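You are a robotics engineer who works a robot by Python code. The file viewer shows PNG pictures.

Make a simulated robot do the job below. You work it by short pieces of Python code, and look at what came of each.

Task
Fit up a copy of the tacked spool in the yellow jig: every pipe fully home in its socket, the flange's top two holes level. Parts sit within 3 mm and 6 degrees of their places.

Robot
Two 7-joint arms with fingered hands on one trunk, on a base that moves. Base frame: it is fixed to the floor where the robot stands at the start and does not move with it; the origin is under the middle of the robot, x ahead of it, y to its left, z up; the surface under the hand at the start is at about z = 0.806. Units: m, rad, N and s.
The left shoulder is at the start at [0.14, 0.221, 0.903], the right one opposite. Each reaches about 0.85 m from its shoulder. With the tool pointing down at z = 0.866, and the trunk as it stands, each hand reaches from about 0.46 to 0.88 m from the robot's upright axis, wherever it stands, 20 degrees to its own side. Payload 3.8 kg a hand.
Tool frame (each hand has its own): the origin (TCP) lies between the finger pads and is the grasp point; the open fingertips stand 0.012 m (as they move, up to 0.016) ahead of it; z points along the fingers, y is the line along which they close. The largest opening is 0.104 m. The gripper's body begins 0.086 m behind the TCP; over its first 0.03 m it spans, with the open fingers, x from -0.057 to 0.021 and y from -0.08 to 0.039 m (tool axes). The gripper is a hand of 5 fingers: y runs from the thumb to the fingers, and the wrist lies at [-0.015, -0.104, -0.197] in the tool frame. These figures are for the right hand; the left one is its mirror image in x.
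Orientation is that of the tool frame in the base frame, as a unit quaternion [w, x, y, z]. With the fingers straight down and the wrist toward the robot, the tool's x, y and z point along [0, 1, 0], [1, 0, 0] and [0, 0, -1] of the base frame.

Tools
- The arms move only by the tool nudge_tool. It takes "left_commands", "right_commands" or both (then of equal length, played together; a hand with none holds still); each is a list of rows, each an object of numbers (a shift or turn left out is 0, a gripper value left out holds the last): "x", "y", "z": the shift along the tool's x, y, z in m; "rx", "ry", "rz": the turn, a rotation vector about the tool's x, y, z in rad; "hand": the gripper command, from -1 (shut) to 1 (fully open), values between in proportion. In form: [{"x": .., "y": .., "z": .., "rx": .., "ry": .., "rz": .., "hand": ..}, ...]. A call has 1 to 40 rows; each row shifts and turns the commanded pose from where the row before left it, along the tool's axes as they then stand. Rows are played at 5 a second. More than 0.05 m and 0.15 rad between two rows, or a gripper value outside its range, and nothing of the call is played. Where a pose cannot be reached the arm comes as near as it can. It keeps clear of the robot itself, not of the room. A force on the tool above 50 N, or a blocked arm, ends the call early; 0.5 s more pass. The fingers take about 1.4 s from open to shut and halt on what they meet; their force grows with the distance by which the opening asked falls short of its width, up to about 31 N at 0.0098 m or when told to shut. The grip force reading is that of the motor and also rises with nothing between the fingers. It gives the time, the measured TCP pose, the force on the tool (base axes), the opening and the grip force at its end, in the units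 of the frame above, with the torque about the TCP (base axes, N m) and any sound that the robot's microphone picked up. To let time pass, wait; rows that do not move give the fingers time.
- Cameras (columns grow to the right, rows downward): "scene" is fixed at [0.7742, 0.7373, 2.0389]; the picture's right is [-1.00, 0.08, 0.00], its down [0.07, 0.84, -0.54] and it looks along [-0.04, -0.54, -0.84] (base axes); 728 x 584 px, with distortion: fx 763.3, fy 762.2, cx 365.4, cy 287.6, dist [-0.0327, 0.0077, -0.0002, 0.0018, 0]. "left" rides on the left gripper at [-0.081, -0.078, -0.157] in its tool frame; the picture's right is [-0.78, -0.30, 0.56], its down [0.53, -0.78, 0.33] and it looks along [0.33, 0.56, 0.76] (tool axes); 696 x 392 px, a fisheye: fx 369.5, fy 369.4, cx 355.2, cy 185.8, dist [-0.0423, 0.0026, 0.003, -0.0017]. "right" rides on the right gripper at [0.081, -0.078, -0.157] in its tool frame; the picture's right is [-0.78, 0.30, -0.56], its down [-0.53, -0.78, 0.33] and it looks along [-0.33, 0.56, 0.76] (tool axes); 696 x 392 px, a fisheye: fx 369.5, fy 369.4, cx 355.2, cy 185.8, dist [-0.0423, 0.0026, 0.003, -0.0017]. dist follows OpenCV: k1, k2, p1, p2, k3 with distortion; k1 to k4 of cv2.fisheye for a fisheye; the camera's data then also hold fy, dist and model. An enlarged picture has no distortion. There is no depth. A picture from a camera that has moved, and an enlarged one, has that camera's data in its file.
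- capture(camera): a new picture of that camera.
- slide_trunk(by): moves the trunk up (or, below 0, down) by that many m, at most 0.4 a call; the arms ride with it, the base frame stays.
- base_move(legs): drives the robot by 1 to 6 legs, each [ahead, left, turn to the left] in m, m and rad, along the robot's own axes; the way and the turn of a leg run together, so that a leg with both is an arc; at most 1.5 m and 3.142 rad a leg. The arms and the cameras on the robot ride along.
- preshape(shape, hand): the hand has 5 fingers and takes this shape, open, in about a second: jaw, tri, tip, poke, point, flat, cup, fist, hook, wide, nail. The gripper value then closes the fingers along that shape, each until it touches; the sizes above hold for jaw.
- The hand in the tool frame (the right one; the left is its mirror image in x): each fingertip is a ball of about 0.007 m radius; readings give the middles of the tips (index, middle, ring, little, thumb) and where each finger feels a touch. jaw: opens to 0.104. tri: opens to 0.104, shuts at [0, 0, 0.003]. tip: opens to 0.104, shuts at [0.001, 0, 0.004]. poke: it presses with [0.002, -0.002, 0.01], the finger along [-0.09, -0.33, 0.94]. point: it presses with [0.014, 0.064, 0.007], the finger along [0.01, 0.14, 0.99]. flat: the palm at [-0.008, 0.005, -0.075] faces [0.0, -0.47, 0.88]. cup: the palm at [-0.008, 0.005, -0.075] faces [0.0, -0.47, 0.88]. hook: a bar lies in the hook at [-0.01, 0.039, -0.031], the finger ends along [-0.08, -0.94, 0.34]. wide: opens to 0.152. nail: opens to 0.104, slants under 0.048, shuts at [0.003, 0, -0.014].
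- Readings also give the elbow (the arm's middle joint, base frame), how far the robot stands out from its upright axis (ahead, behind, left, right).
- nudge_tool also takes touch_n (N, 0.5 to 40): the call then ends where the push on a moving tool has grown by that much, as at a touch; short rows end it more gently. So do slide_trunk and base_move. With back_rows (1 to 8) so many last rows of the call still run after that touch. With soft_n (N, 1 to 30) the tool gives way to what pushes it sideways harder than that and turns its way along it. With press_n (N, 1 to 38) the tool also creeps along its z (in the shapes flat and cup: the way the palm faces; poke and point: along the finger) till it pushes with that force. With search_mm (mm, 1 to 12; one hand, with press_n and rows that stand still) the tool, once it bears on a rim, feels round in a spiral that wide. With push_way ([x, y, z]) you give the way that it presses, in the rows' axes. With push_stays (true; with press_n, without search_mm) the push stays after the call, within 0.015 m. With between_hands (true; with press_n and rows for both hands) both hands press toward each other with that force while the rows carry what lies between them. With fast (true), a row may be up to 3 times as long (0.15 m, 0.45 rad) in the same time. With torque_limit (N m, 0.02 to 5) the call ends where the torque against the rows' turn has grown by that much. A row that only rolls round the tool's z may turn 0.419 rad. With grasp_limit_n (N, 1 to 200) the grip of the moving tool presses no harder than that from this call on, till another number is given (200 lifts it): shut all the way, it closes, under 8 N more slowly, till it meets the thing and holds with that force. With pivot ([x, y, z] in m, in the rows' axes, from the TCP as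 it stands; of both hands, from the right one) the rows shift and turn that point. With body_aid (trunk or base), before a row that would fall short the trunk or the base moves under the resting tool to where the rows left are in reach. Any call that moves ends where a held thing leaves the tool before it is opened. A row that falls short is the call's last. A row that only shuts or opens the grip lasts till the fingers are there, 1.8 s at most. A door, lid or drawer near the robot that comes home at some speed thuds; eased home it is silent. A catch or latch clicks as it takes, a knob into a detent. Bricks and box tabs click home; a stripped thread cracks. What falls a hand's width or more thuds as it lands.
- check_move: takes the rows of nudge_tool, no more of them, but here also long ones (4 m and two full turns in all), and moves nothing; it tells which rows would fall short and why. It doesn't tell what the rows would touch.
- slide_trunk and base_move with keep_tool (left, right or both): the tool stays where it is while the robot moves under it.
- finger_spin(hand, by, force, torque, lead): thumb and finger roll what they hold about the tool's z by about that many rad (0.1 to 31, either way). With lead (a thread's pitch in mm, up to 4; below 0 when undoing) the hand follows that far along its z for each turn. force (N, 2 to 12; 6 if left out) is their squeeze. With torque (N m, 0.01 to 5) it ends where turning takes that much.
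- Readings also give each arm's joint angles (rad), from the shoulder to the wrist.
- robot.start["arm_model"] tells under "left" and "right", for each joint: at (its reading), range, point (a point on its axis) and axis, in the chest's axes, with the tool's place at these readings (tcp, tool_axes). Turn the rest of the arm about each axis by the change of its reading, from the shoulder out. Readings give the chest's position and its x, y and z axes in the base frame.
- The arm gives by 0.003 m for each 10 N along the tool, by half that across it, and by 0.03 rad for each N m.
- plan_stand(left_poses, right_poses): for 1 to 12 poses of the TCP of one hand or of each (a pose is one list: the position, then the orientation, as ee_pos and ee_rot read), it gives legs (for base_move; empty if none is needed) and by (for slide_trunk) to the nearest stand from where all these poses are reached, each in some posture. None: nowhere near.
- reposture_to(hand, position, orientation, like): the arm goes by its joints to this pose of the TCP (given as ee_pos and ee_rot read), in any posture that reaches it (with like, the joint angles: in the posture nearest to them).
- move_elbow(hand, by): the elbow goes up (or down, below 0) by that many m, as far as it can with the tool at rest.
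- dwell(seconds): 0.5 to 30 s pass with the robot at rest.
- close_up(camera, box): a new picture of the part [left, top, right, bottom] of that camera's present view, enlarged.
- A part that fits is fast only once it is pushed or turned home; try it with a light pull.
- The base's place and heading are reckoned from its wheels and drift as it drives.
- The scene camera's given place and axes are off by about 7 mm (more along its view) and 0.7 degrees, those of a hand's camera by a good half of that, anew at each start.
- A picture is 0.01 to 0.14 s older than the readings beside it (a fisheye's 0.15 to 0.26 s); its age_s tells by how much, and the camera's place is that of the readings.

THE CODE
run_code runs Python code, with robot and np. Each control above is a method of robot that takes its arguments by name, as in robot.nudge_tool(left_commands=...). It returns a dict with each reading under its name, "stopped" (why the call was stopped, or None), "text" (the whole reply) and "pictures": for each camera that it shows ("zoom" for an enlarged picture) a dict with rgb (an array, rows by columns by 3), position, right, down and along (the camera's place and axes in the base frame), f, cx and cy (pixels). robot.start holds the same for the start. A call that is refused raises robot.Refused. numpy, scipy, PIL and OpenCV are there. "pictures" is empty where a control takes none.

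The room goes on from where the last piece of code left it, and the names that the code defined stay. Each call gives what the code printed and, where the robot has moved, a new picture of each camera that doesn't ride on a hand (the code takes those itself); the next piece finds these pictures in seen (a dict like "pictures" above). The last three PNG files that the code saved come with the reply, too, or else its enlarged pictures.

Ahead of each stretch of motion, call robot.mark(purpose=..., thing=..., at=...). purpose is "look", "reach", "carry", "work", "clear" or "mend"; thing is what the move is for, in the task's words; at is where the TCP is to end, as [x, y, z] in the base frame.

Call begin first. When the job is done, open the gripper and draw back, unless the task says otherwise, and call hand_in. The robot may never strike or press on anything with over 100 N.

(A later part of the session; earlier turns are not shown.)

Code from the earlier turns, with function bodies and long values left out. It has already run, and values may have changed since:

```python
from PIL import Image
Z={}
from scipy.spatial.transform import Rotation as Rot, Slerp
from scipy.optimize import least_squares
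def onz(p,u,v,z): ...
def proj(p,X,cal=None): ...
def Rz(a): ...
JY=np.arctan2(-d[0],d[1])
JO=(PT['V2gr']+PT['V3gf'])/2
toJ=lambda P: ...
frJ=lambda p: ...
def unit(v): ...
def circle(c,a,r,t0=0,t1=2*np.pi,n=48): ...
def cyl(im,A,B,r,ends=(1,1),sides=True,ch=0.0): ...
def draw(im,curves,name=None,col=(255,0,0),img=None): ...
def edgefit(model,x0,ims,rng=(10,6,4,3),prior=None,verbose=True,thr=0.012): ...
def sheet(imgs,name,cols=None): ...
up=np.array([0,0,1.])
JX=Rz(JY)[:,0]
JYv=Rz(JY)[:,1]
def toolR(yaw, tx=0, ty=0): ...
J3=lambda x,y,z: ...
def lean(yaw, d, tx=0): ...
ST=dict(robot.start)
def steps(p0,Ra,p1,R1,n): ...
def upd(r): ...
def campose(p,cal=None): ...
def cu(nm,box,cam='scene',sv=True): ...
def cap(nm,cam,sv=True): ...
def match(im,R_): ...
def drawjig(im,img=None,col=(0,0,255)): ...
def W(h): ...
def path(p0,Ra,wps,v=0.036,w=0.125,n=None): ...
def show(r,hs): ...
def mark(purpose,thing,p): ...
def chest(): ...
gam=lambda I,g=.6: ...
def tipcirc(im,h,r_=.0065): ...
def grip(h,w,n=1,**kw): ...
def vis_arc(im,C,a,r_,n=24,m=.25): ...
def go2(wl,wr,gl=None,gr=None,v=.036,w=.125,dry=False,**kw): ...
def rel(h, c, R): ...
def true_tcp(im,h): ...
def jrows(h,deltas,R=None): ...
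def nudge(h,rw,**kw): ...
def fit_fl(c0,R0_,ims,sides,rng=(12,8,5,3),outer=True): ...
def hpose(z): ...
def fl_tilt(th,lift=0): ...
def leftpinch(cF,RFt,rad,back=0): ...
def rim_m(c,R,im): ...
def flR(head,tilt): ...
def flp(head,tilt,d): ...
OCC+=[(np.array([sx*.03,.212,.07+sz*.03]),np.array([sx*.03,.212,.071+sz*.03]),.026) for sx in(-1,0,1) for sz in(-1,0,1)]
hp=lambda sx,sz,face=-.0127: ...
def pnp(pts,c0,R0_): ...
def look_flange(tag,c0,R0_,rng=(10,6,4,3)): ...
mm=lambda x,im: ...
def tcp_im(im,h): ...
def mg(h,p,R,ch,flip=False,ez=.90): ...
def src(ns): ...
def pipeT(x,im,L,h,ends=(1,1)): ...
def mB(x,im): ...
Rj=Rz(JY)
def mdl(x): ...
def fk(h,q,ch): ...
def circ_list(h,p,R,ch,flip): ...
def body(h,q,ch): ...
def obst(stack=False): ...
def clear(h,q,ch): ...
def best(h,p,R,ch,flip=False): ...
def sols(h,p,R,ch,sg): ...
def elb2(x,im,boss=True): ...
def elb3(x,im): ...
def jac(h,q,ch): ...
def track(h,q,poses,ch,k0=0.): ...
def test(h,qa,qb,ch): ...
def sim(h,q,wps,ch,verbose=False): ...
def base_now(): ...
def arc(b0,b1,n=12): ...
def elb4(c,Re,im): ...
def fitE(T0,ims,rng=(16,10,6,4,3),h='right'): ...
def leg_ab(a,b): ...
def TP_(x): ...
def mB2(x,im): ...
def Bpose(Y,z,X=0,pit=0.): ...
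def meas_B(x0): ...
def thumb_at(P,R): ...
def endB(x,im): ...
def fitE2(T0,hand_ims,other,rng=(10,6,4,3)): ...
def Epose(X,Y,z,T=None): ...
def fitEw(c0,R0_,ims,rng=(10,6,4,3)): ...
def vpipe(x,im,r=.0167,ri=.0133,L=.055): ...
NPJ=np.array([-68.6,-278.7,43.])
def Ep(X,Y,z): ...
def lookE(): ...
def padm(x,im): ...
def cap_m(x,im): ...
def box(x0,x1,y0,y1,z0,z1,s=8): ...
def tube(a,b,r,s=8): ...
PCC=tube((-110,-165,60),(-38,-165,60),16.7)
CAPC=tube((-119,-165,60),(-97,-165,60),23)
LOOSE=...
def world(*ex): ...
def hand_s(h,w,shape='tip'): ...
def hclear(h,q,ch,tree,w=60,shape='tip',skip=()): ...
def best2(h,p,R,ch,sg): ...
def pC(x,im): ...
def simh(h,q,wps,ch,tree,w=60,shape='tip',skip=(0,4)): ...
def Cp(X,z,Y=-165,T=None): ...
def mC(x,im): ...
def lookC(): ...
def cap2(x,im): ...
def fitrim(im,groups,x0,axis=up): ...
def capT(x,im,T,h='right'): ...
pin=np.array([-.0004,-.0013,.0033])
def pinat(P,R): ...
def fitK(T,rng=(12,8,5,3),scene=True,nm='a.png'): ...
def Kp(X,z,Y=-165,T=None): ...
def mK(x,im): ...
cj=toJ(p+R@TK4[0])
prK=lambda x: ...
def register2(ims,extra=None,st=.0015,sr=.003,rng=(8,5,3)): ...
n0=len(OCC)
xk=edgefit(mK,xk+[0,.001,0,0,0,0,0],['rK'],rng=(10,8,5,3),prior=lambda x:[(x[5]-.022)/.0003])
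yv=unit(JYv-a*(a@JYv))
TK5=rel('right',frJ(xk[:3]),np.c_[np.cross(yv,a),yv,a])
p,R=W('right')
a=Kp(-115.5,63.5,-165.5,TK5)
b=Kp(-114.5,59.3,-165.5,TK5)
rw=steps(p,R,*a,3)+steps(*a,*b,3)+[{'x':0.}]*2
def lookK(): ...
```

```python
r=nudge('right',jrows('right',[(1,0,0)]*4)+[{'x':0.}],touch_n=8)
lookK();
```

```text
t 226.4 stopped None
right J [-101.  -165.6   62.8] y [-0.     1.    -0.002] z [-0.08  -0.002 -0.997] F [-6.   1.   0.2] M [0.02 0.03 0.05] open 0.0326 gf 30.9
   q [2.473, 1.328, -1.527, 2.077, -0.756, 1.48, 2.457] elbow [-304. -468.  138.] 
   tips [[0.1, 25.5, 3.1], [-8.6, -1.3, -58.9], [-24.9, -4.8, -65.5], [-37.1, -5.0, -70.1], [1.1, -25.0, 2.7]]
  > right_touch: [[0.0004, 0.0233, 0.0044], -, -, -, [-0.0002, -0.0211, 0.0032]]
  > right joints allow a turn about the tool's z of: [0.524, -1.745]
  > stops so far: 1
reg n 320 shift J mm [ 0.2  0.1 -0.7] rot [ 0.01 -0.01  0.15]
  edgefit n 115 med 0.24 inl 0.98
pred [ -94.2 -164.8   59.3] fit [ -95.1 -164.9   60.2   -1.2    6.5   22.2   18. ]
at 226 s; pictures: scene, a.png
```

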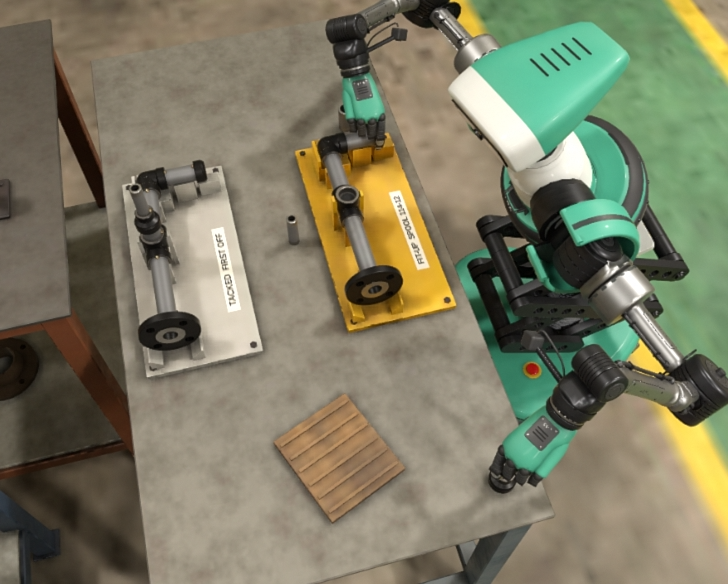

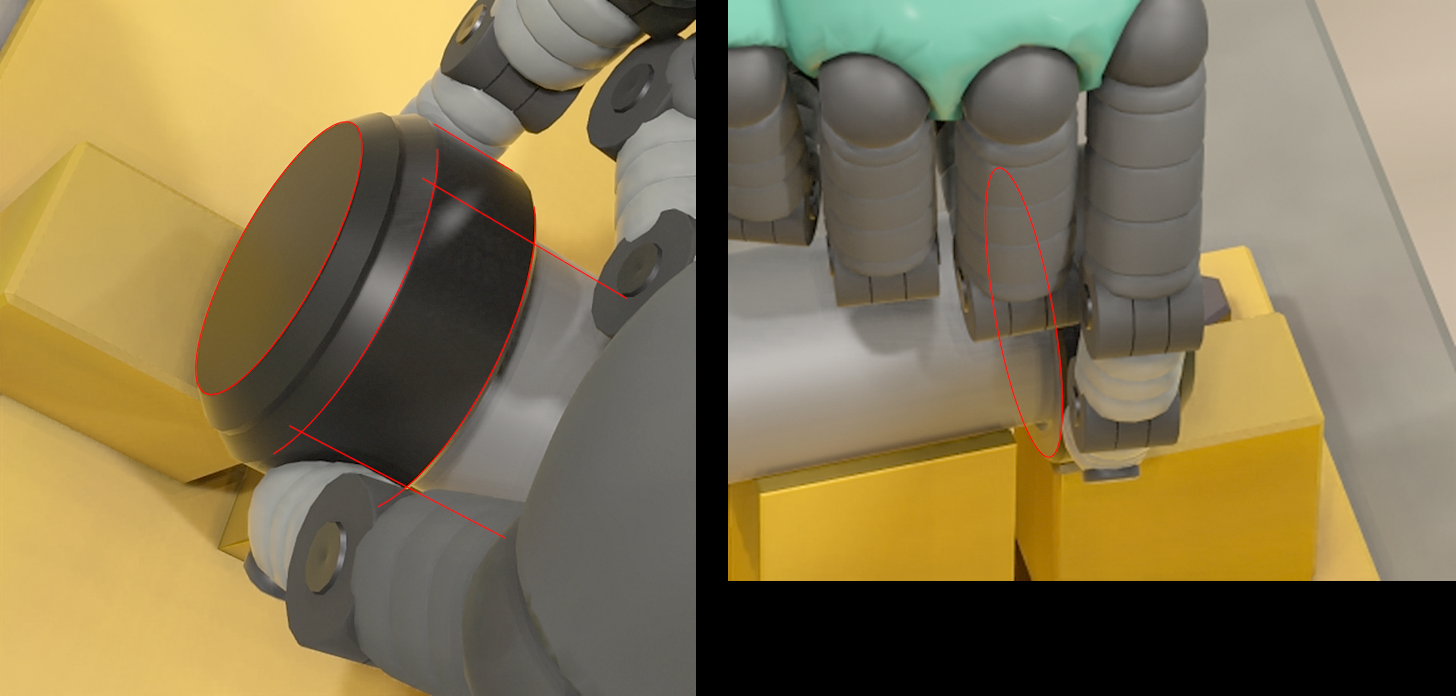

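```python
ch=chest();base_w=world(PCC,CAPC)
def scan(h,P,yaws,leans,sg):
    for ln in leans:
        print('  lean',ln,[(yw,float(round(best2(h,J3(*P),lean(yw,ln),ch,sg)[1],2))) for yw in yaws])
ys=(50,65,80,95,110,125)
for nm,P in(('nip pick',(-68,-279,31)),('nip place',(0,0,150)),('sm pick',(112,3,50)),('sm place',(0,0,235))):
    print(nm);scan('right',P,ys,(0,15,30),1)
ys=(-90,-70,-50,-30,-10,10,30)
for nm,P in(('red place',(0,0,185)),('sm pick L',(112,3,50)),('sm place L',(0,0,235))):
    print(nm);scan('left',P,ys,(0,-15,-30),-1)
print('red pick');scan('left',(-116,574,25),(-20,0,20,40,60),(0,-15),-1)
```

```text
nip pick
  lean 0 [(50, 0.48), (65, 0.64), (80, -0.18), (95, 0.37), (110, 0.24), (125, 0.16)]
  lean 15 [(50, 0.41), (65, 0.66), (80, 0.75), (95, 0.68), (110, 0.35), (125, 0.27)]
  lean 30 [(50, -1.0), (65, 0.63), (80, 0.67), (95, 0.74), (110, 0.7), (125, 0.52)]
nip place
  lean 0 [(50, 0.24), (65, 0.03), (80, 0.26), (95, 0.47), (110, 0.43), (125, 0.33)]
  lean 15 [(50, 0.23), (65, -0.05), (80, 0.2), (95, 0.46), (110, 0.56), (125, 0.48)]
  lean 30 [(50, 0.26), (65, -0.03), (80, 0.14), (95, 0.45), (110, 0.71), (125, 0.66)]
sm pick
  lean 0 [(50, 0.04), (65, 0.27), (80, 0.53), (95, 0.62), (110, 0.5), (125, 0.24)]
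  lean 15 [(50, 0.08), (65, 0.2), (80, 0.43), (95, 0.72), (110, 0.67), (125, 0.56)]
  lean 30 [(50, 0.23), (65, 0.25), (80, 0.43), (95, 0.69), (110, 0.83), (125, 0.75)]
sm place
  lean 0 [(50, 0.18), (65, 0.04), (80, 0.24), (95, 0.36), (110, 0.27), (125, 0.15)]
  lean 15 [(50, 0.13), (65, -0.02), (80, 0.22), (95, 0.43), (110, 0.41), (125, 0.34)]
  lean 30 [(50, 0.11), (65, -0.03), (80, 0.2), (95, 0.45), (110, 0.53), (125, 0.49)]
red place
  lean 0 [(-90, 0.5), (-70, 0.53), (-50, 0.49), (-30, 0.43), (-10, 0.31), (10, 0.21), (30, 0.1)]
  lean -15 [(-90, 0.57), (-70, 0.54), (-50, 0.43), (-30, 0.31), (-10, 0.22), (10, 0.11), (30, 0.01)]
  lean -30 [(-90, 0.62), (-70, 0.49), (-50, 0.36), (-30, 0.25), (-10, 0.13), (10, 0.04), (30, -0.05)]
sm pick L
  lean 0 [(-90, 0.68), (-70, 0.75), (-50, 0.76), (-30, 0.68), (-10, 0.58), (10, 0.46), (30, 0.37)]
  lean -15 [(-90, 0.77), (-70, 0.76), (-50, 0.71), (-30, 0.6), (-10, 0.46), (10, 0.38), (30, 0.29)]
  lean -30 [(-90, 0.86), (-70, 0.79), (-50, 0.66), (-30, 0.51), (-10, 0.39), (10, 0.27), (30, 0.08)]
sm place L
  lean 0 [(-90, 0.41), (-70, 0.43), (-50, 0.42), (-30, 0.34), (-10, 0.24), (10, 0.15), (30, 0.05)]
  lean -15 [(-90, 0.49), (-70, 0.44), (-50, 0.37), (-30, 0.26), (-10, 0.15), (10, 0.06), (30, -0.03)]
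  lean -30 [(-90, 0.54), (-70, 0.44), (-50, 0.32), (-30, 0.2), (-10, 0.08), (10, -0.02), (30, -0.09)]
red pick
  lean 0 [(-20, 0.51), (0, 0.47), (20, 0.46), (40, 0.47), (60, 0.46)]
  lean -15 [(-20, 0.45), (0, 0.44), (20, 0.48), (40, 0.48), (60, 0.43)]
at 226 s; pictures: none, as the robot has not moved
```

```python
cap('l18','left',False);u=proj('l18',J3(-116,574,10));cu('lR',[u[0]-60,u[1]-60,u[0]+60,u[1]+60],'left',sv=False)
def red2(x,im):
    c=frJ(x[:3]);return [circle(c,up,x[3]),circle(c,up,x[4])]+cyl(im,c-up*x[5],c-up*(x[5]-.015),.0229,ends=(1,0),ch=.001)
x0=np.array([-.1156,.5743,.0273,.0156,.0120,.039])
Image.fromarray(gam(draw('lR',red2(x0,'lR')))).save('a.png')
pr,Rr=W('right');tN=J3(*NPJ)-up*.015-toolR(72)@pin
wr=[(pr+up*.04,Rr),(J3(-82,-240,108),toolR(80)),(tN+up*.045,toolR(73)),(tN,toolR(72))]
tr2=world(PCC,CAPC,LOOSE['sm'])
Q=simh('right',ST['right_joint angles'],wr,ch,tr2,70,skip=())
Q=simh('right',Q[-1],[(tN+up*.04,toolR(73)),(J3(-40,-150,165),toolR(87)),(J3(0,-8,168),toolR(97)),(J3(0,0,150),toolR(97)),(J3(0,0,129),toolR(97))],ch,tr2,44,skip=())
```

```text
marg 0.39(J6) clear (5, 0) at 0/13 err 0 q [2.46, 1.6, -1.57, 2.02, -0.94, 1.48, 2.39] el [-374.0, -484.0, 104.0] [5, 19, 17, 28, 48, 37, 22]
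marg 0.38(J6) clear (21, 0) at 21/22 err 0 q [2.49, 0.63, -1.49, 1.55, -0.79, 1.4, 2.47] el [-164.0, -342.0, 207.0] [32, 46, 60, 56, 58, 72, 74, 72, 59, 61, 30]
at 226 s; pictures: a.png
```

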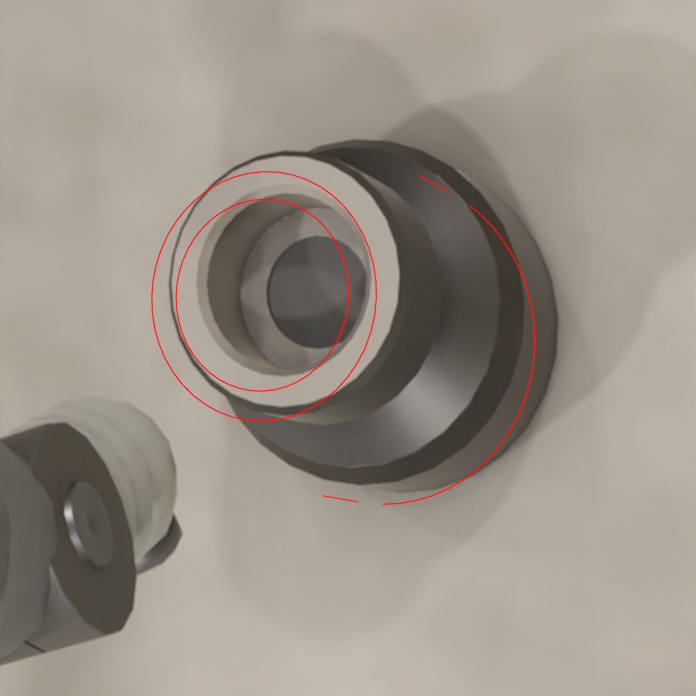

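```python
t0=toJ(onz('lR',287,281,JO[2]+.0273))
xr=edgefit(red2,np.r_[t0,.0157,.012,.039],['lR'],rng=(8,5,3),prior=lambda x:[(x[2]-x[5]+.0115)/.0003]);print(xr*1e3)
def red3(x,im):
    c=frJ(x[:3]);return [vis_arc(im,c-up*x[3],up,x[4])]
Image.fromarray(gam(draw('lR',red2(xr,'lR')+[vis_arc('lR',frJ(xr[:3])-up*.0115,up,.0167)]))).save('a.png')
pinL=np.array([-.0005,-.0007,.0033]);RL=toolR(25);tR=frJ(xr[:3])-up*.0055-RL@pinL;print(toJ(tR)*1e3)
```

```text
edgefit n 161 med 0.23 inl 0.89
[-113.7729  571.3528   27.2745   15.6465   11.9727   39.975 ]
[-113.3498  572.1018   25.0745]
at 226 s; pictures: a.png
```

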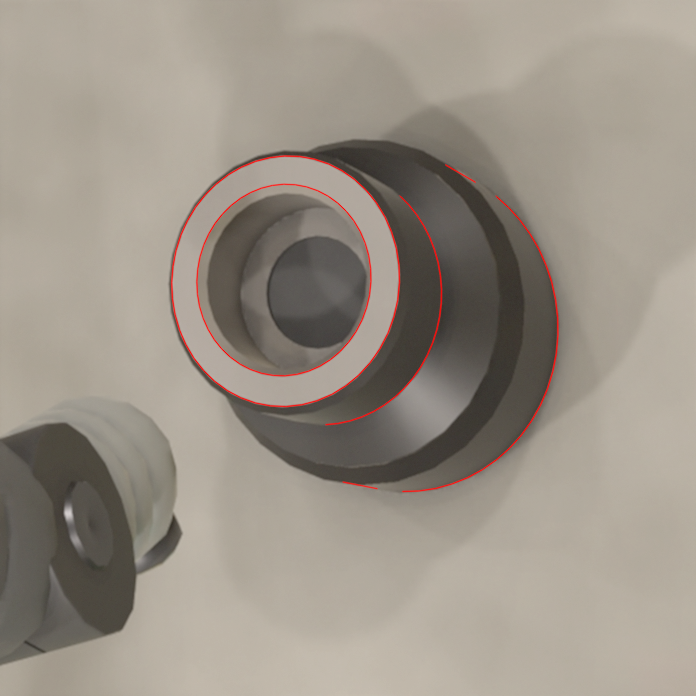

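```python
pr,Rr=W('right')
mark('clear','cap',pr+up*.04)
grip('right',.056)
pr,Rr=W('right');wr=[(pr+up*.04,Rr),(J3(-82,-240,108),toolR(80)),(tN+up*.045,toolR(73)),(tN,toolR(72))]
mark('reach','nipple and reducer',tN)
r=go2([(tR+up*.03,RL),(tR,RL)],wr,v=.026)
cap('l19','left',False);cu('lR',[290,180,450,340],'left',sv=False);cap('r19','right',False);cu('rN',[250,170,430,350],'right',sv=False)
sheet([gam(draw('lR',red2(xr,'lR')+tipcirc('lR','left'))),gam(draw('rN',vpipe(NPJ/1e3,'rN')+tipcirc('rN','right')))],'a.png')
```

```text
t 229.2 stopped None
right J [-101.2 -165.5   62.7] y [-0.     1.    -0.002] z [-0.081 -0.002 -0.997] F [-0.2 -0.5 -0.1] M [ 0.04  0.03 -0.05] open 0.0579 gf 0.2
   q [2.473, 1.33, -1.525, 2.08, -0.756, 1.48, 2.461] elbow [-306. -469.  136.] 
   tips [[-0.2, 35.1, 3.4], [-9.5, -4.1, -48.2], [-25.2, -7.2, -57.9], [-37.5, -8.8, -64.6], [0.4, -35.7, 2.8]]
  > left_mean force: [0.11, 0.07, 0.33]
  > right_mean force: [-0.36, 0.17, -0.08]
  > right joints allow a turn about the tool's z of: [0.524, -1.745]
  > stops so far: 1
t 231.6 stopped None
left J [-111.8  573.    26. ] y [0.905 0.426 0.003] z [ 0.003 -0.001 -1.   ] F [-0.4  0.1 -0.5] M [-0.    0.03  0.02] open 0.0477 gf 0.0
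   q [2.447, 2.098, -1.407, 2.101, 1.389, -1.517, 0.394] elbow [-496.  518.   50.] 
   tips [[-0.3, 30.6, 4.3], [8.8, -3.7, -47.1], [24.4, -7.2, -56.4], [36.0, -8.4, -61.4], [-0.3, -32.4, 2.8]]
right J [ -65.7 -278.    30.3] y [ 0.313  0.95  -0.002] z [ 0.002 -0.002 -1.   ] F [-0.   0.9 -0.4] M [ 0.03  0.03 -0.03] open 0.0576 gf 0.1
   q [2.379, 1.595, -1.491, 2.012, -0.939, 1.478, 2.393] elbow [-372. -483.  106.] 
   tips [[-0.2, 35.1, 3.4], [-9.3, -4.5, -47.2], [-25.2, -7.2, -56.0], [-36.5, -9.1, -62.4], [0.4, -35.7, 2.8]]
  > left joints allow a turn about the tool's z of: [1.745, -1.047]
  > right joints allow a turn about the tool's z of: [0.524, -1.571]
  > stops so far: 1
at 232 s; pictures: scene, a.png
```

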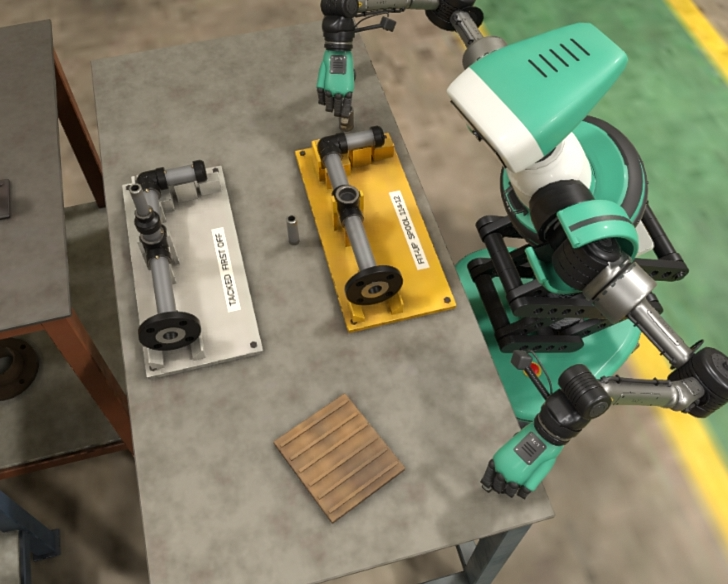

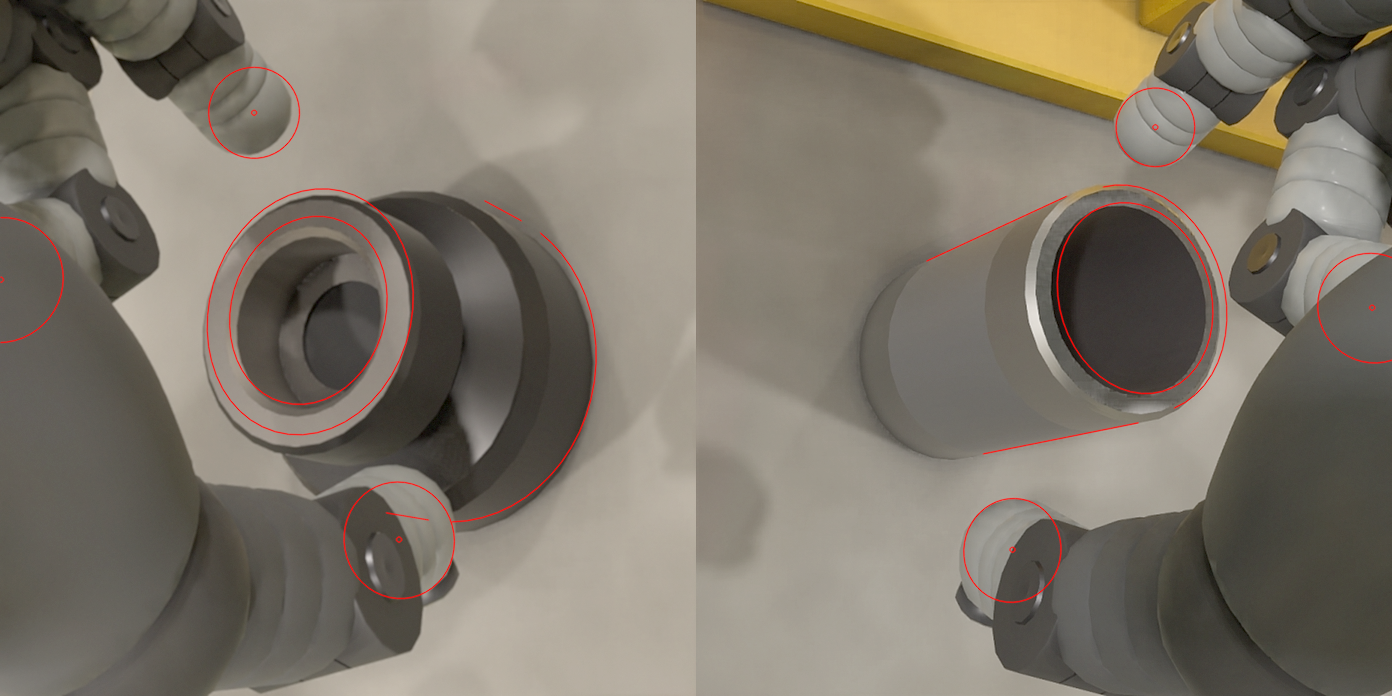

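```python
xr2=edgefit(lambda x,im:red2(np.r_[x,xr[3:]],im)[:2]+red2(np.r_[x,xr[3:]],im)[4:],toJ(onz('lR',306,321,JO[2]+.0273)),['lR'],rng=(8,5,3));print(xr2*1e3)
xn2=edgefit(lambda x,im:vpipe(x,im)+[circle(frJ(x),up,.0159)],toJ(onz('rN',432,299,JO[2]+.043)),['rN'],rng=(8,5,3));print(xn2*1e3)
pl,Rl=W('left');pr,Rr=W('right')
dl=Rl.T@(frJ(xr2)-up*.0055-pl)-pinL;dr=Rr.T@(frJ(xn2)-up*.015-pr)-np.array([0,-.0005,.0033]);print(dl*1e3,dr*1e3)
sheet([gam(draw('lR',red2(np.r_[xr2,xr[3:]],'lR'))),gam(draw('rN',vpipe(xn2,'rN')))],'a.png')
u=proj('s0',J3(-70,-165,62));cu('sC3',[u[0]-45,u[1]-30,u[0]+35,u[1]+30],sv=False)
u=proj('s0',J3(302,-165,62));cu('sC4',[u[0]-45,u[1]-30,u[0]+35,u[1]+30],sv=False)
def capn(X0,im): return [vis_arc(im,J3(X0-97.5,-165,60),JX,.0229),vis_arc(im,J3(X0-111.5,-165,60),JX,.0229),circle(J3(X0-118.6,-165,60),JX,.018)]+elb4(J3(X0,-165,60),Rz(JY+np.pi/2),im)
sheet([gam(draw('sC3',capn(0,'sC3'))),gam(draw('sC4',capn(372,'sC4')))],'b.png')
```

```text
edgefit n 116 med 0.28 inl 0.94
[-115.218   571.6681   27.5523]
  edgefit n 160 med 0.45 inl 0.91
[ -68.0741 -278.5671   40.6784]
[ 0.7098 -2.985   0.6856] [ 2.0699 -0.7385  1.3547]
at 232 s; pictures: a.png, b.png
```

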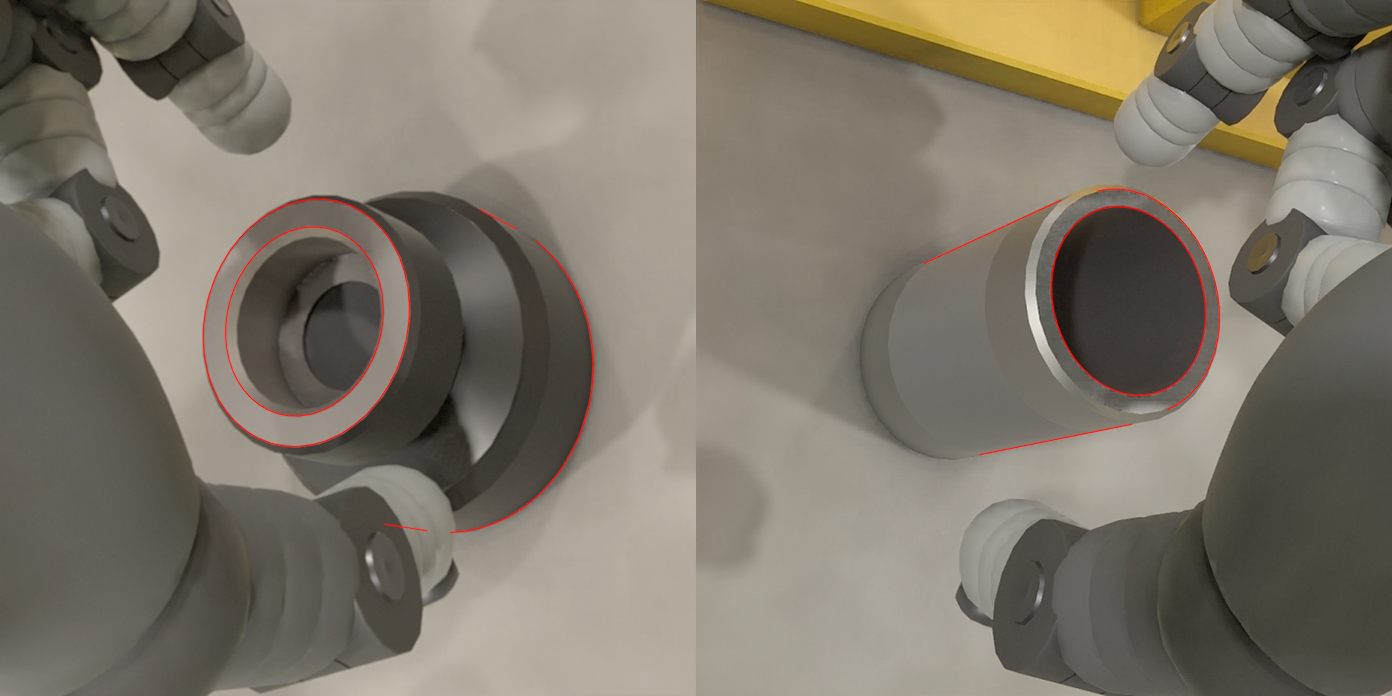

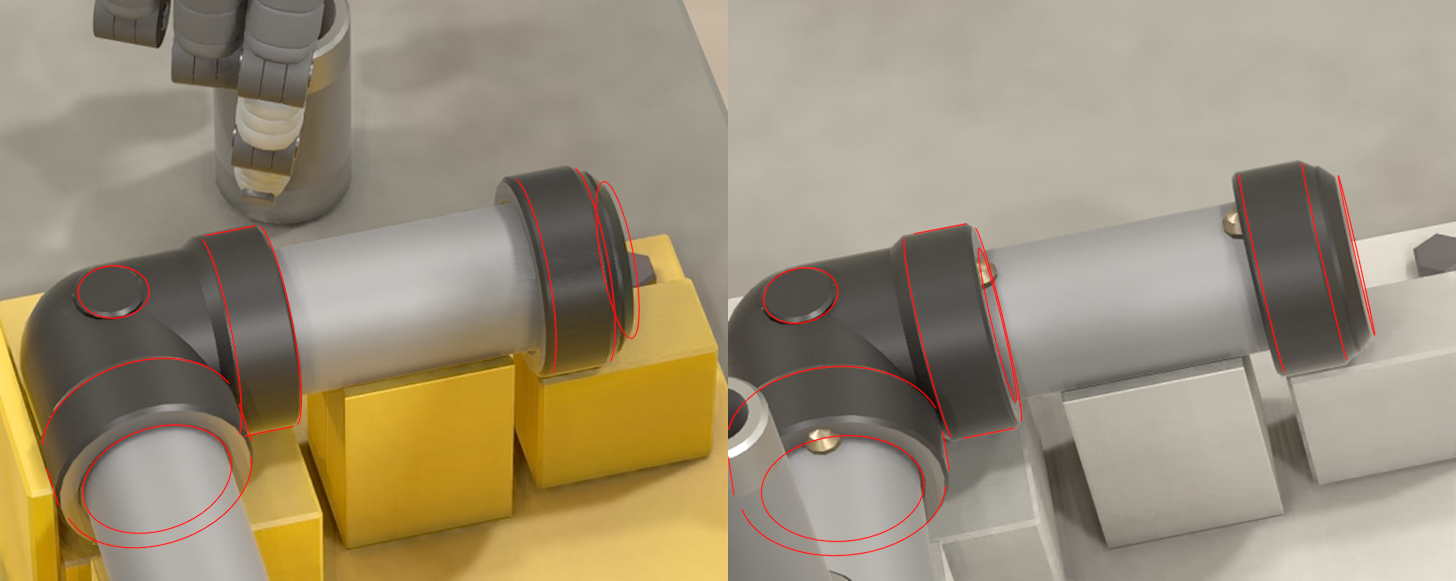

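```python
mk=lambda d:[dict(x=float(d[0]),y=float(d[1]),z=float(d[2])),{'hand':-1.}]
r=upd(robot.nudge_tool(left_commands=mk(dl*[1,.9,.5]),right_commands=mk(dr*[1,1,.5])));show(r,['left','right'])
cu('lR',[290,180,450,340],'left',sv=False);cu('rN',[250,170,430,350],'right',sv=False)
def fitV(h,T,im,model,rng=(10,6,4,3),pri=.1):
    # T: (top centre, frame with z up the part) in the tool
    p,R=W(h);tp=np.array(ST[h+'_fingertips']);mid=(tp[0]+tp[4])/2
    def geo(x): return p+R@(T[0]+x[:3]),R@Rot.from_rotvec(x[3:]).as_matrix()@T[1][:,2]
    x=edgefit(lambda x,im:model(*geo(x),im),np.zeros(6)+1e-5,im,rng=rng,prior=lambda x:np.r_[x[:3]/.003,x[3:]/pri])
    T2=(T[0]+x[:3],Rot.from_rotvec(x[3:]).as_matrix()@T[1]);c,a=geo(x)
    print(h,'top J',(toJ(c)*1e3).round(1),'axis',(Rj.T@a).round(3),'in tool',(T2[0]*1e3).round(1),T2[1][:,2].round(3))
    return T2,[gam(draw(i,model(c,a,i))) for i in im]
def nipM(c,a,im,L=.055,r=.0167,ri=.0133):
    o=cyl(im,c-a*L,c-a*.02,r,ends=(1,0),ch=.0008)
    return o+[circle(c,a,ri),circle(c,a,r-.0008),vis_arc(im,c-a*.012,a,r),vis_arc(im,c-a*(L-.012),a,r)]
def redM(c,a,im): return [circle(c,a,.01565),circle(c,a,.012),vis_arc(im,c-a*.0115,a,.0167,m=.5),vis_arc(im,c-a*.039,a,.0229,m=.4),vis_arc(im,c-a*.025,a,.0229,m=.4)]
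TN,i1=fitV('right',rel('right',frJ(xn2),np.eye(3)),['rN'],nipM);TR,i2=fitV('left',rel('left',frJ(xr2),np.eye(3)),['lR'],redM)
sheet(i2+i1,'a.png')
```

```text
t 233.7 stopped None
left J [-113.5  571.8   24.7] y [0.905 0.425 0.001] z [ 0.003 -0.004 -1.   ] F [-0.8  0.7  0.6] M [ 0.    0.01 -0.03] open 0.0225 gf 30.9
   q [2.447, 2.107, -1.403, 2.108, 1.393, -1.518, 0.393] elbow [-498.  518.   50.] 
   tips [[-1.0, 18.1, 4.2], [8.5, -4.3, -53.7], [24.9, -6.8, -61.4], [37.3, -7.2, -67.2], [-1.1, -22.1, 3.5]]
right J [ -68.3 -276.2   30.6] y [0.312 0.95  0.002] z [ 0.002  0.001 -1.   ] F [ 0.1 -0.7  0.2] M [ 0.02 -0.01  0.01] open 0.023 gf 31.3
   q [2.379, 1.604, -1.489, 2.023, -0.939, 1.477, 2.393] elbow [-373. -487.  102.] 
   tips [[0.2, 19.0, 4.0], [-7.8, -3.1, -52.2], [-24.8, -6.9, -60.1], [-36.2, -7.4, -66.0], [1.3, -21.3, 2.7]]
  > left_touch: [[-0.0016, 0.0141, 0.0034], -, -, -, [-0.0006, -0.0175, 0.0028]]
  > right_touch: [[-0.0004, 0.017, 0.004], -, -, -, [0.0007, -0.0169, 0.0025]]
  > left joints allow a turn about the tool's z of: [1.745, -1.047]
  > right joints allow a turn about the tool's z of: [0.524, -1.571]
  > stops so far: 1
  edgefit n 158 med 0.83 inl 0.63
right top J [ -66.1 -277.4   38.8] axis [-0.007 -0.021  1.   ] in tool [-2.5 -0.4 -8.3] [-0.002 -0.02  -1.   ]
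  edgefit n 166 med 0.27 inl 0.89
left top J [-114.   571.5   27.4] axis [ 0.001 -0.001  1.   ] in tool [-0.1 -0.6 -2.7] [-0.006  0.001 -1.   ]
at 234 s; pictures: scene, a.png
```

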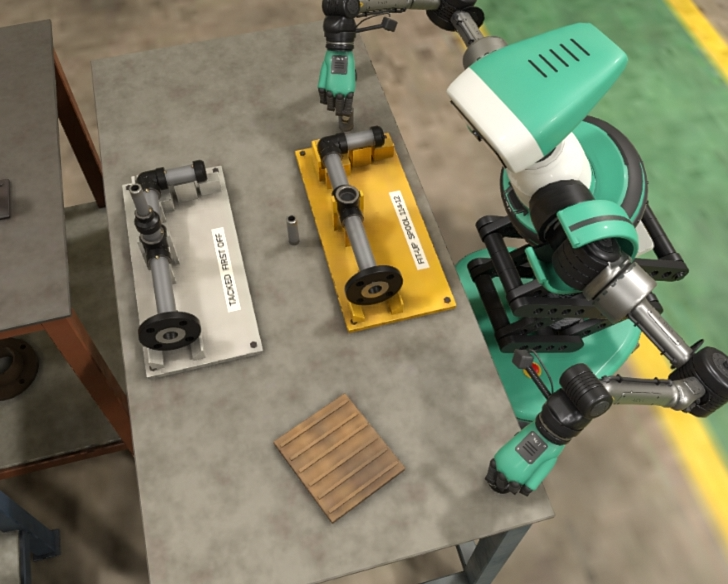

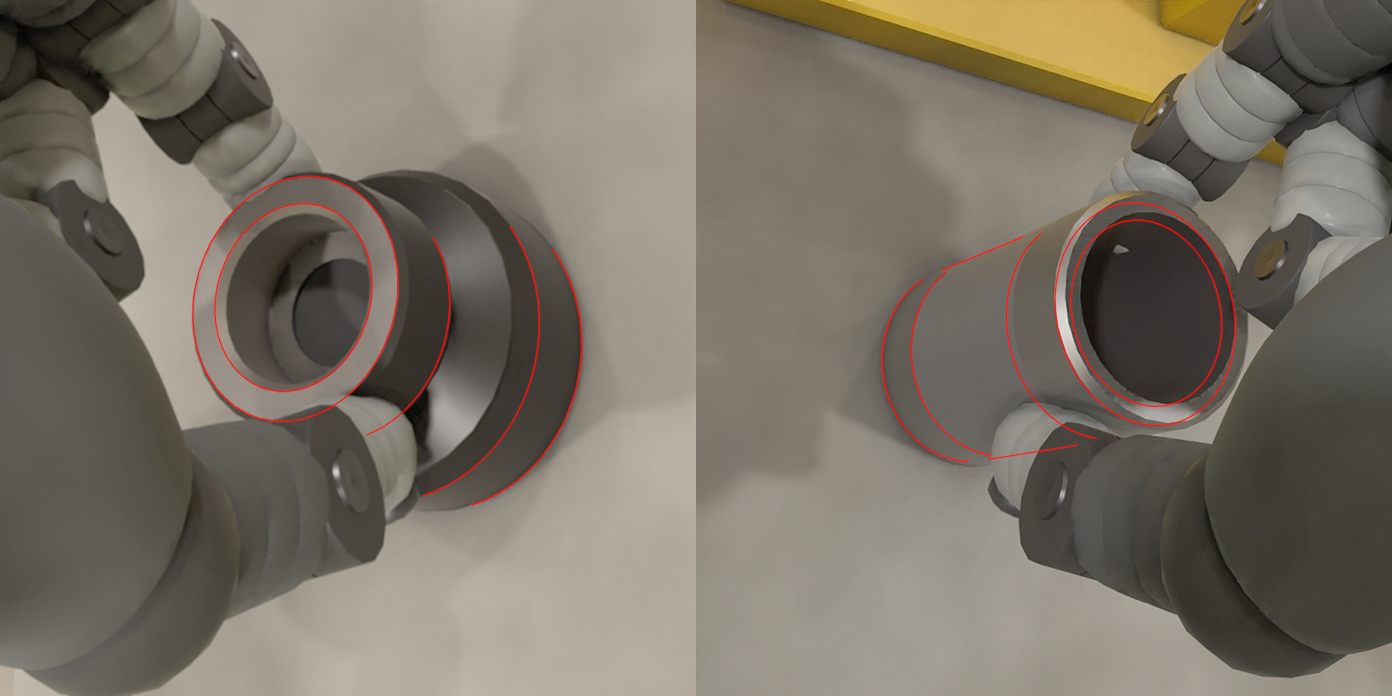

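```python
pr,Rr=W('right');pl,Rl=W('left')
TN=(np.array([0.0003,-.0006,-.0112]),Rr.T@np.eye(3))
def Vp(T,X,Y,z,yaw):
    R0_=toolR(yaw);a=R0_@T[1][:,2];ax=np.cross(a,up);R1=Rot.from_rotvec(unit(ax)*np.arcsin(np.linalg.norm(ax))).as_matrix()@R0_ if np.linalg.norm(ax)>1e-6 else R0_
    return J3(X,Y,z)-R1@T[0],R1
wr=[(pr+up*.04,Rr),Vp(TN,-58,-235,150,80),Vp(TN,-30,-120,178,90),Vp(TN,0,-6,176,97),Vp(TN,0,0,164,97)]
wl=[(pl+up*.035,Rl),(J3(-85,430,150),toolR(8)),(J3(-35,215,192),toolR(-15))]
ch=chest();tr2=world(PCC,CAPC,LOOSE['sm'])
simh('right',ST['right_joint angles'],wr,ch,tr2,44,skip=());simh('left',ST['left_joint angles'],wl,ch,tr2,44,skip=())
for pp_,RR_ in path(pr,Rr,wr)[1]: print((toJ(pp_+RR_@TN[0]-up*.055)*1e3).round(),end='')
print()
for pp_,RR_ in path(pl,Rl,wl)[1]: print((toJ(pp_+RR_@TR[0]-up*.04)*1e3).round(),end='')
go2(wl,wr,dry=True)
```

```text
marg 0.34(J6) clear (31, 0) at 0/21 err 0 q [2.48, 0.59, -1.4, 1.49, -0.82, 1.48, 2.5] el [-158.0, -333.0, 206.0] [31, 45, 59, 62, 60, 67, 74, 77, 59, 58, 44]
marg 0.17(J6) clear (26, 0) at 0/24 err 0 q [2.54, 1.06, -1.15, 1.99, 1.73, -1.75, 0.75] el [-240.0, 491.0, 184.0] [26, 54, 83, 108, 129, 145, 157, 167, 149, 116, 89, 71]
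[ -69. -277.  -13.][ -69. -277.    3.][ -69. -276.   34.][ -65. -261.   68.][ -59. -237.   94.][ -52. -210.  106.][ -44. -177.  116.][ -35. -141.  122.][ -26. -106.  123.][-16. -68. 123.][ -6. -32. 122.][ -0.  -7. 121.][  0.   0. 109.]
[-114.  571.  -13.][-114.  571.    4.][-114.  570.   30.][-111.  555.   53.][-105.  526.   74.][-98. 490.  91.][-91. 453. 105.][-84. 421. 115.][-77. 391. 125.][-70. 360. 134.][-63. 328. 141.][-55. 295. 148.][-47. 262. 152.][-39. 231. 154.][-36. 215. 155.]CHECK 14 every row is in reach
at 234 s; pictures: scene
```

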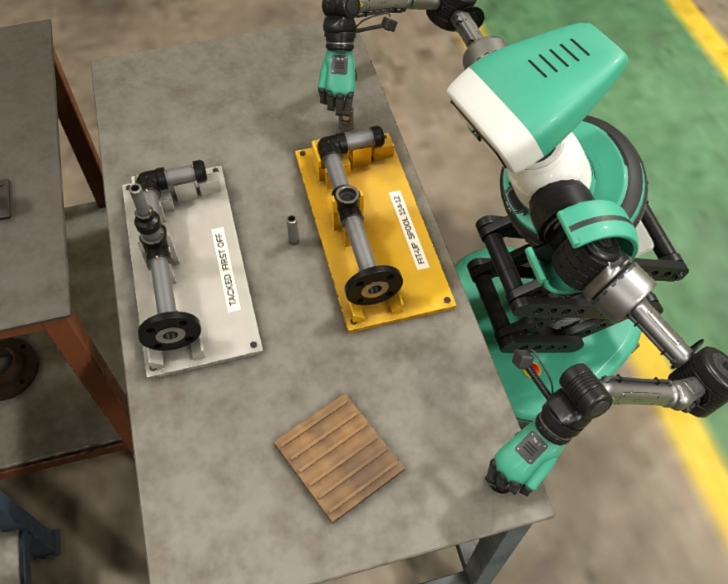

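```python
mark('carry','nipple',Vp(TN,0,0,140,97)[0])
r=go2(wl,wr,v=.032)
```

```text
t 237.2 stopped None
left J [-39.  214.5 189.6] y [ 0.966 -0.26  -0.006] z [-0.005  0.005 -1.   ] F [-0.1 -0.6 -1.4] M [-0.03 -0.01  0.  ] open 0.0225 gf 30.9
   q [2.581, 1.065, -1.185, 1.997, 1.747, -1.749, 0.75] elbow [-246.  492.  186.] 
   tips [[0.1, 17.5, 3.0], [7.9, -2.5, -59.2], [25.1, -4.9, -65.6], [36.7, -4.8, -70.7], [-0.3, -22.0, 2.8]]
right J [  0.4   1.4 151.8] y [-0.117  0.993 -0.006] z [ 0.    -0.006 -1.   ] F [ 0.2  0.4 -1.5] M [0.03 0.03 0.02] open 0.0221 gf 30.8
   q [2.539, 0.6, -1.48, 1.492, -0.768, 1.449, 2.485] elbow [-163. -337.  217.] 
   tips [[-0.5, 19.6, 3.8], [-8.8, -3.5, -59.1], [-24.7, -5.4, -65.4], [-36.9, -5.2, -71.0], [0.7, -20.7, 2.8]]
  > left_touch: [[-0.0001, 0.0144, 0.0035], -, -, -, [-0.0001, -0.0167, 0.0029]]
  > right_touch: [[0.0001, 0.0159, 0.0044], -, -, -, [0.0009, -0.0176, 0.004]]
  > left joints allow a turn about the tool's z of: [1.92, -0.873]
  > right joints allow a turn about the tool's z of: [0.524, -0.873]
  > stops so far: 1
at 237 s; pictures: scene
```

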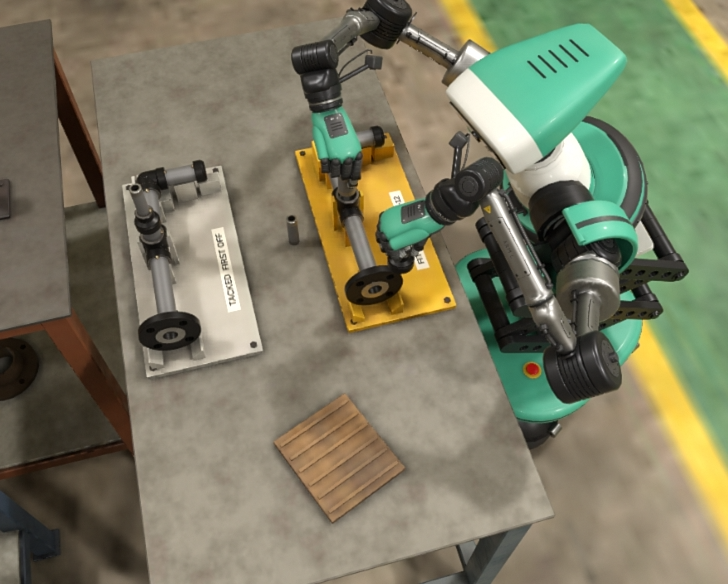

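```python
cap('l20','left');cap('r20','right');u=proj('s0',J3(0,0,120));cu('sV',[u[0]-32,u[1]-32,u[0]+32,u[1]+28]);
```

```text
at 237 s; pictures: l20.png, r20.png, sV.png
```

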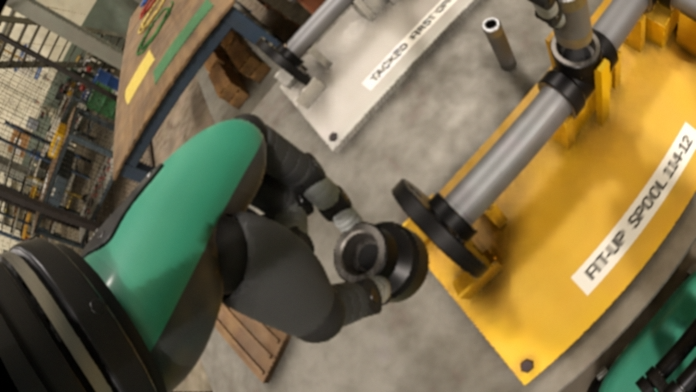

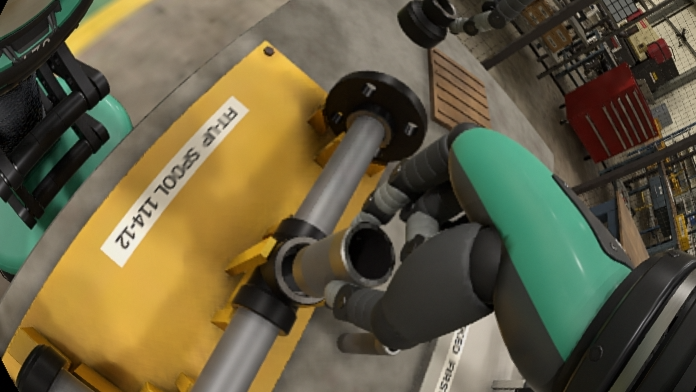

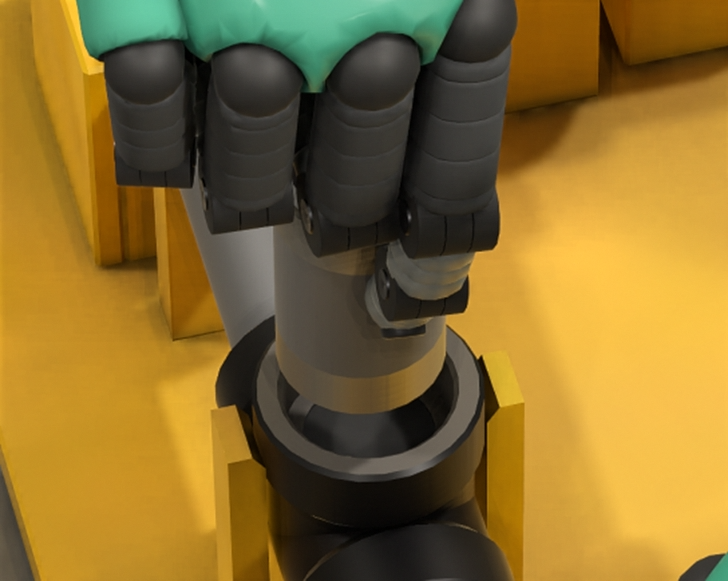

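```python
cu('r20a',[90,30,340,280],'right',sv=False);cu('r20b',[0,220,300,392],'right',sv=False);cu('rV',[255,190,405,330],'right',sv=False)
cu('l20a',[520,0,696,200],'left',sv=False);cu('l20b',[450,170,696,392],'left',sv=False);cu('lV',[525,0,625,100],'left',sv=False)
OCC.append((np.array([-.1,-.165,.06]),np.array([-.115,-.165,.06]),.026));OCC.append((np.array([0,0,.1]),np.array([0,0,.16]),.02))
register2(['r20a','r20b','rV']);register2(['l20a','l20b','lV'])
print(toJ(true_tcp('rV','right')[0])*1e3,toJ(W('right')[0])*1e3)
def arcpart(im,c,r,keep):
    C=circle(c,up,r,n=72);o,_=campose(Z[im]);v=unit((o-c)*[1,1,0]);ang=np.degrees(np.arctan2(np.cross(v,(C-c))[:,2],(C-c)@v));k=np.argsort(ang);C,ang=C[k],ang[k]
    return C[(ang>keep[0])&(ang<keep[1])]
KEEP={}
def rimM(x,im):
    c=frJ(x[:3]);o,_=campose(Z[im]);v=unit((o-J3(0,0,98))*[1,1,0]);w=np.cross(up,v);t=np.radians(np.linspace(-95,95,40) if im[0]!='r' else np.linspace(-100,60,40))
    return [c+r_*(np.outer(np.cos(t),v)+np.outer(np.sin(t),w)) for r_ in(.0219,.018)]
ims=['rV','lV','sV']
xt=edgefit(rimM,[0,0,.098],ims,rng=(8,5,3));print('rim',xt*1e3)
for im in ims: print(im,edgefit(lambda x,im:rimM([x[0],x[1],xt[2]],im),xt[:2],[im],rng=(5,3),verbose=False)*1e3)
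def nipW(x,im):
    b=frJ(x[:3]);a=Rj@unit([x[3],x[4],1]);c=b+a*.055
    o=cyl(im,b,b+a*.028,.0167,ends=(1,0),ch=.0008)+[vis_arc(im,b+a*.012,a,.0167)]
    if im[0]=='r': o=o[1:] if (o[0]-b).mean(0)@JYv<0 else [o[0]]+o[2:];o+=[circle(c,a,.0133),circle(c,a,.0159)]
    return o
pr,Rr=W('right');b=toJ(pr+Rr@TN[0]-up*.055);print(b*1e3)
xn=edgefit(nipW,np.r_[b,1e-4,1e-4],ims,rng=(10,6,4,3));print('nipple bottom',xn*1e3)
sheet([gam(draw(i,nipW(xn,i)+rimM(xt,i))) for i in ims[:2]],'a.png');Image.fromarray(gam(draw('sV',nipW(xn,'sV')+rimM(xt,'sV')))).save('b.png')
```

```text
reg n 617 shift J mm [ 0.4 -1.5  0.5] rot [-0.01 -0.09  0.04]
reg n 627 shift J mm [ 1.4  2.2 -0.1] rot [ 0.13 -0.05 -0.01]
[  1.0021  -0.1126 152.4543] [  0.3843   1.3915 151.812 ]
  edgefit n 237 med 0.76 inl 0.7
rim [-0.093   0.5888 98.6776]
rV [-0.154   0.6526]
lV [-0.3917  0.3832]
sV [0.3934 0.6388]
[  0.1533   0.8259 108.0154]
  edgefit n 259 med 1.46 inl 0.51
nipple bottom [  1.7028  -0.9936 108.8569 -25.6947  29.3314]
at 237 s; pictures: a.png, b.png
```

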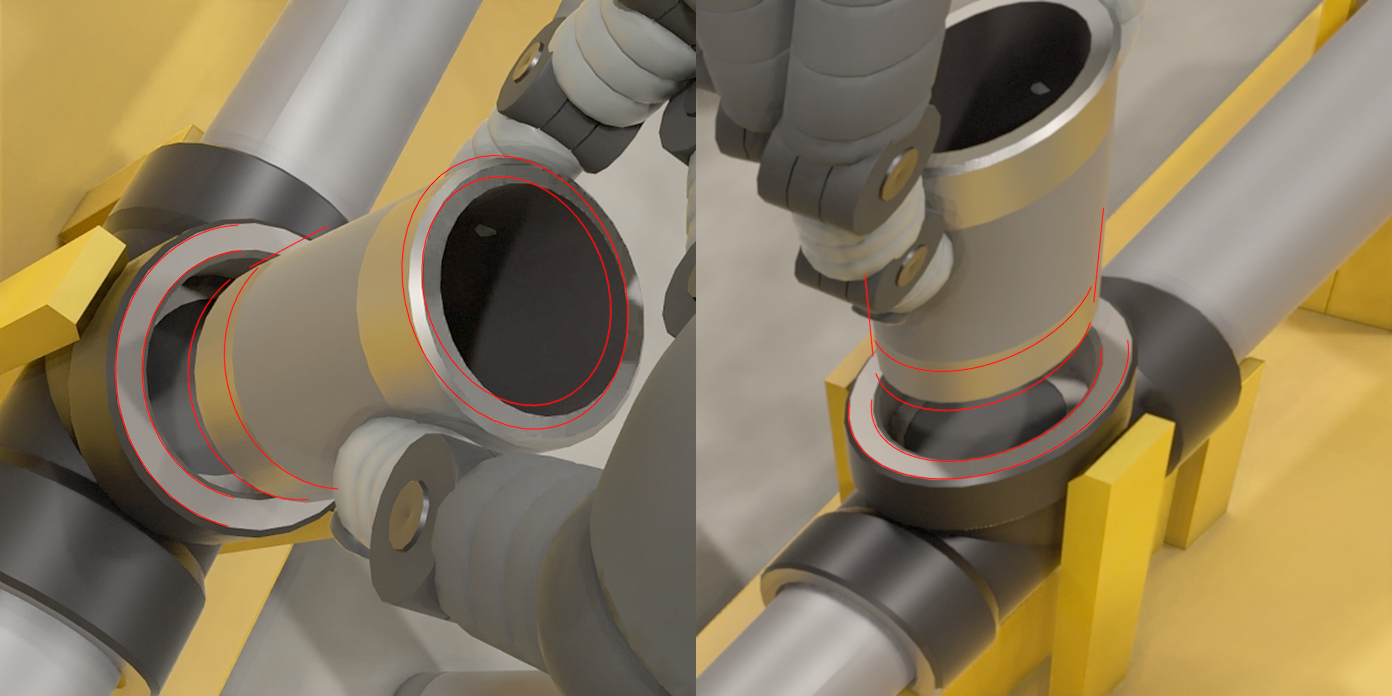

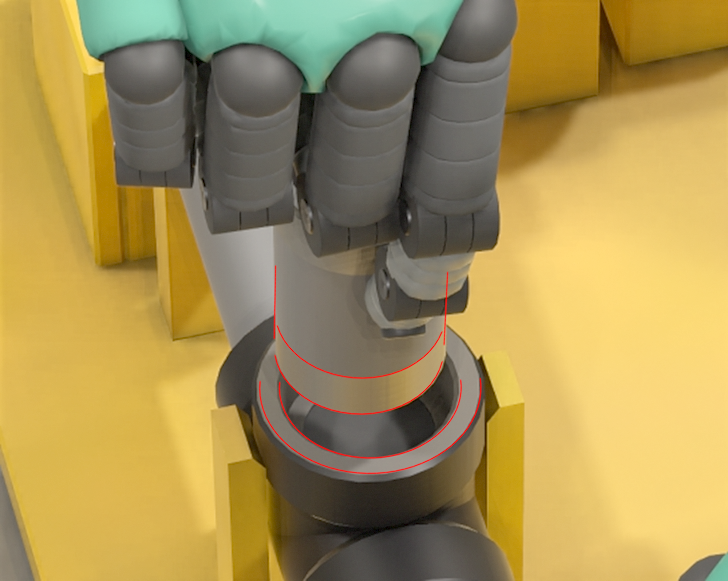

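```python
t0=toJ(onz('rV',533,299,JO[2]+.1645));print(t0*1e3)
b0_=np.array([.0017,-.0005,.1098]);sl=(t0-b0_)/.055
xn=edgefit(nipW,np.r_[b0_,sl[:2]],ims,rng=(8,5,4,3));print('nipple bottom',xn*1e3)
sheet([gam(draw(i,nipW(xn,i)+rimM(xt,i))) for i in ims[:2]],'a.png');Image.fromarray(gam(draw('sV',nipW(xn,'sV')+rimM(xt,'sV')))).save('b.png')
```

```text
[  2.1441   0.1577 164.5   ]
  edgefit n 292 med 0.86 inl 0.71
nipple bottom [  1.113   -1.3846 110.8055  13.0098  25.4958]
at 237 s; pictures: a.png, b.png
```

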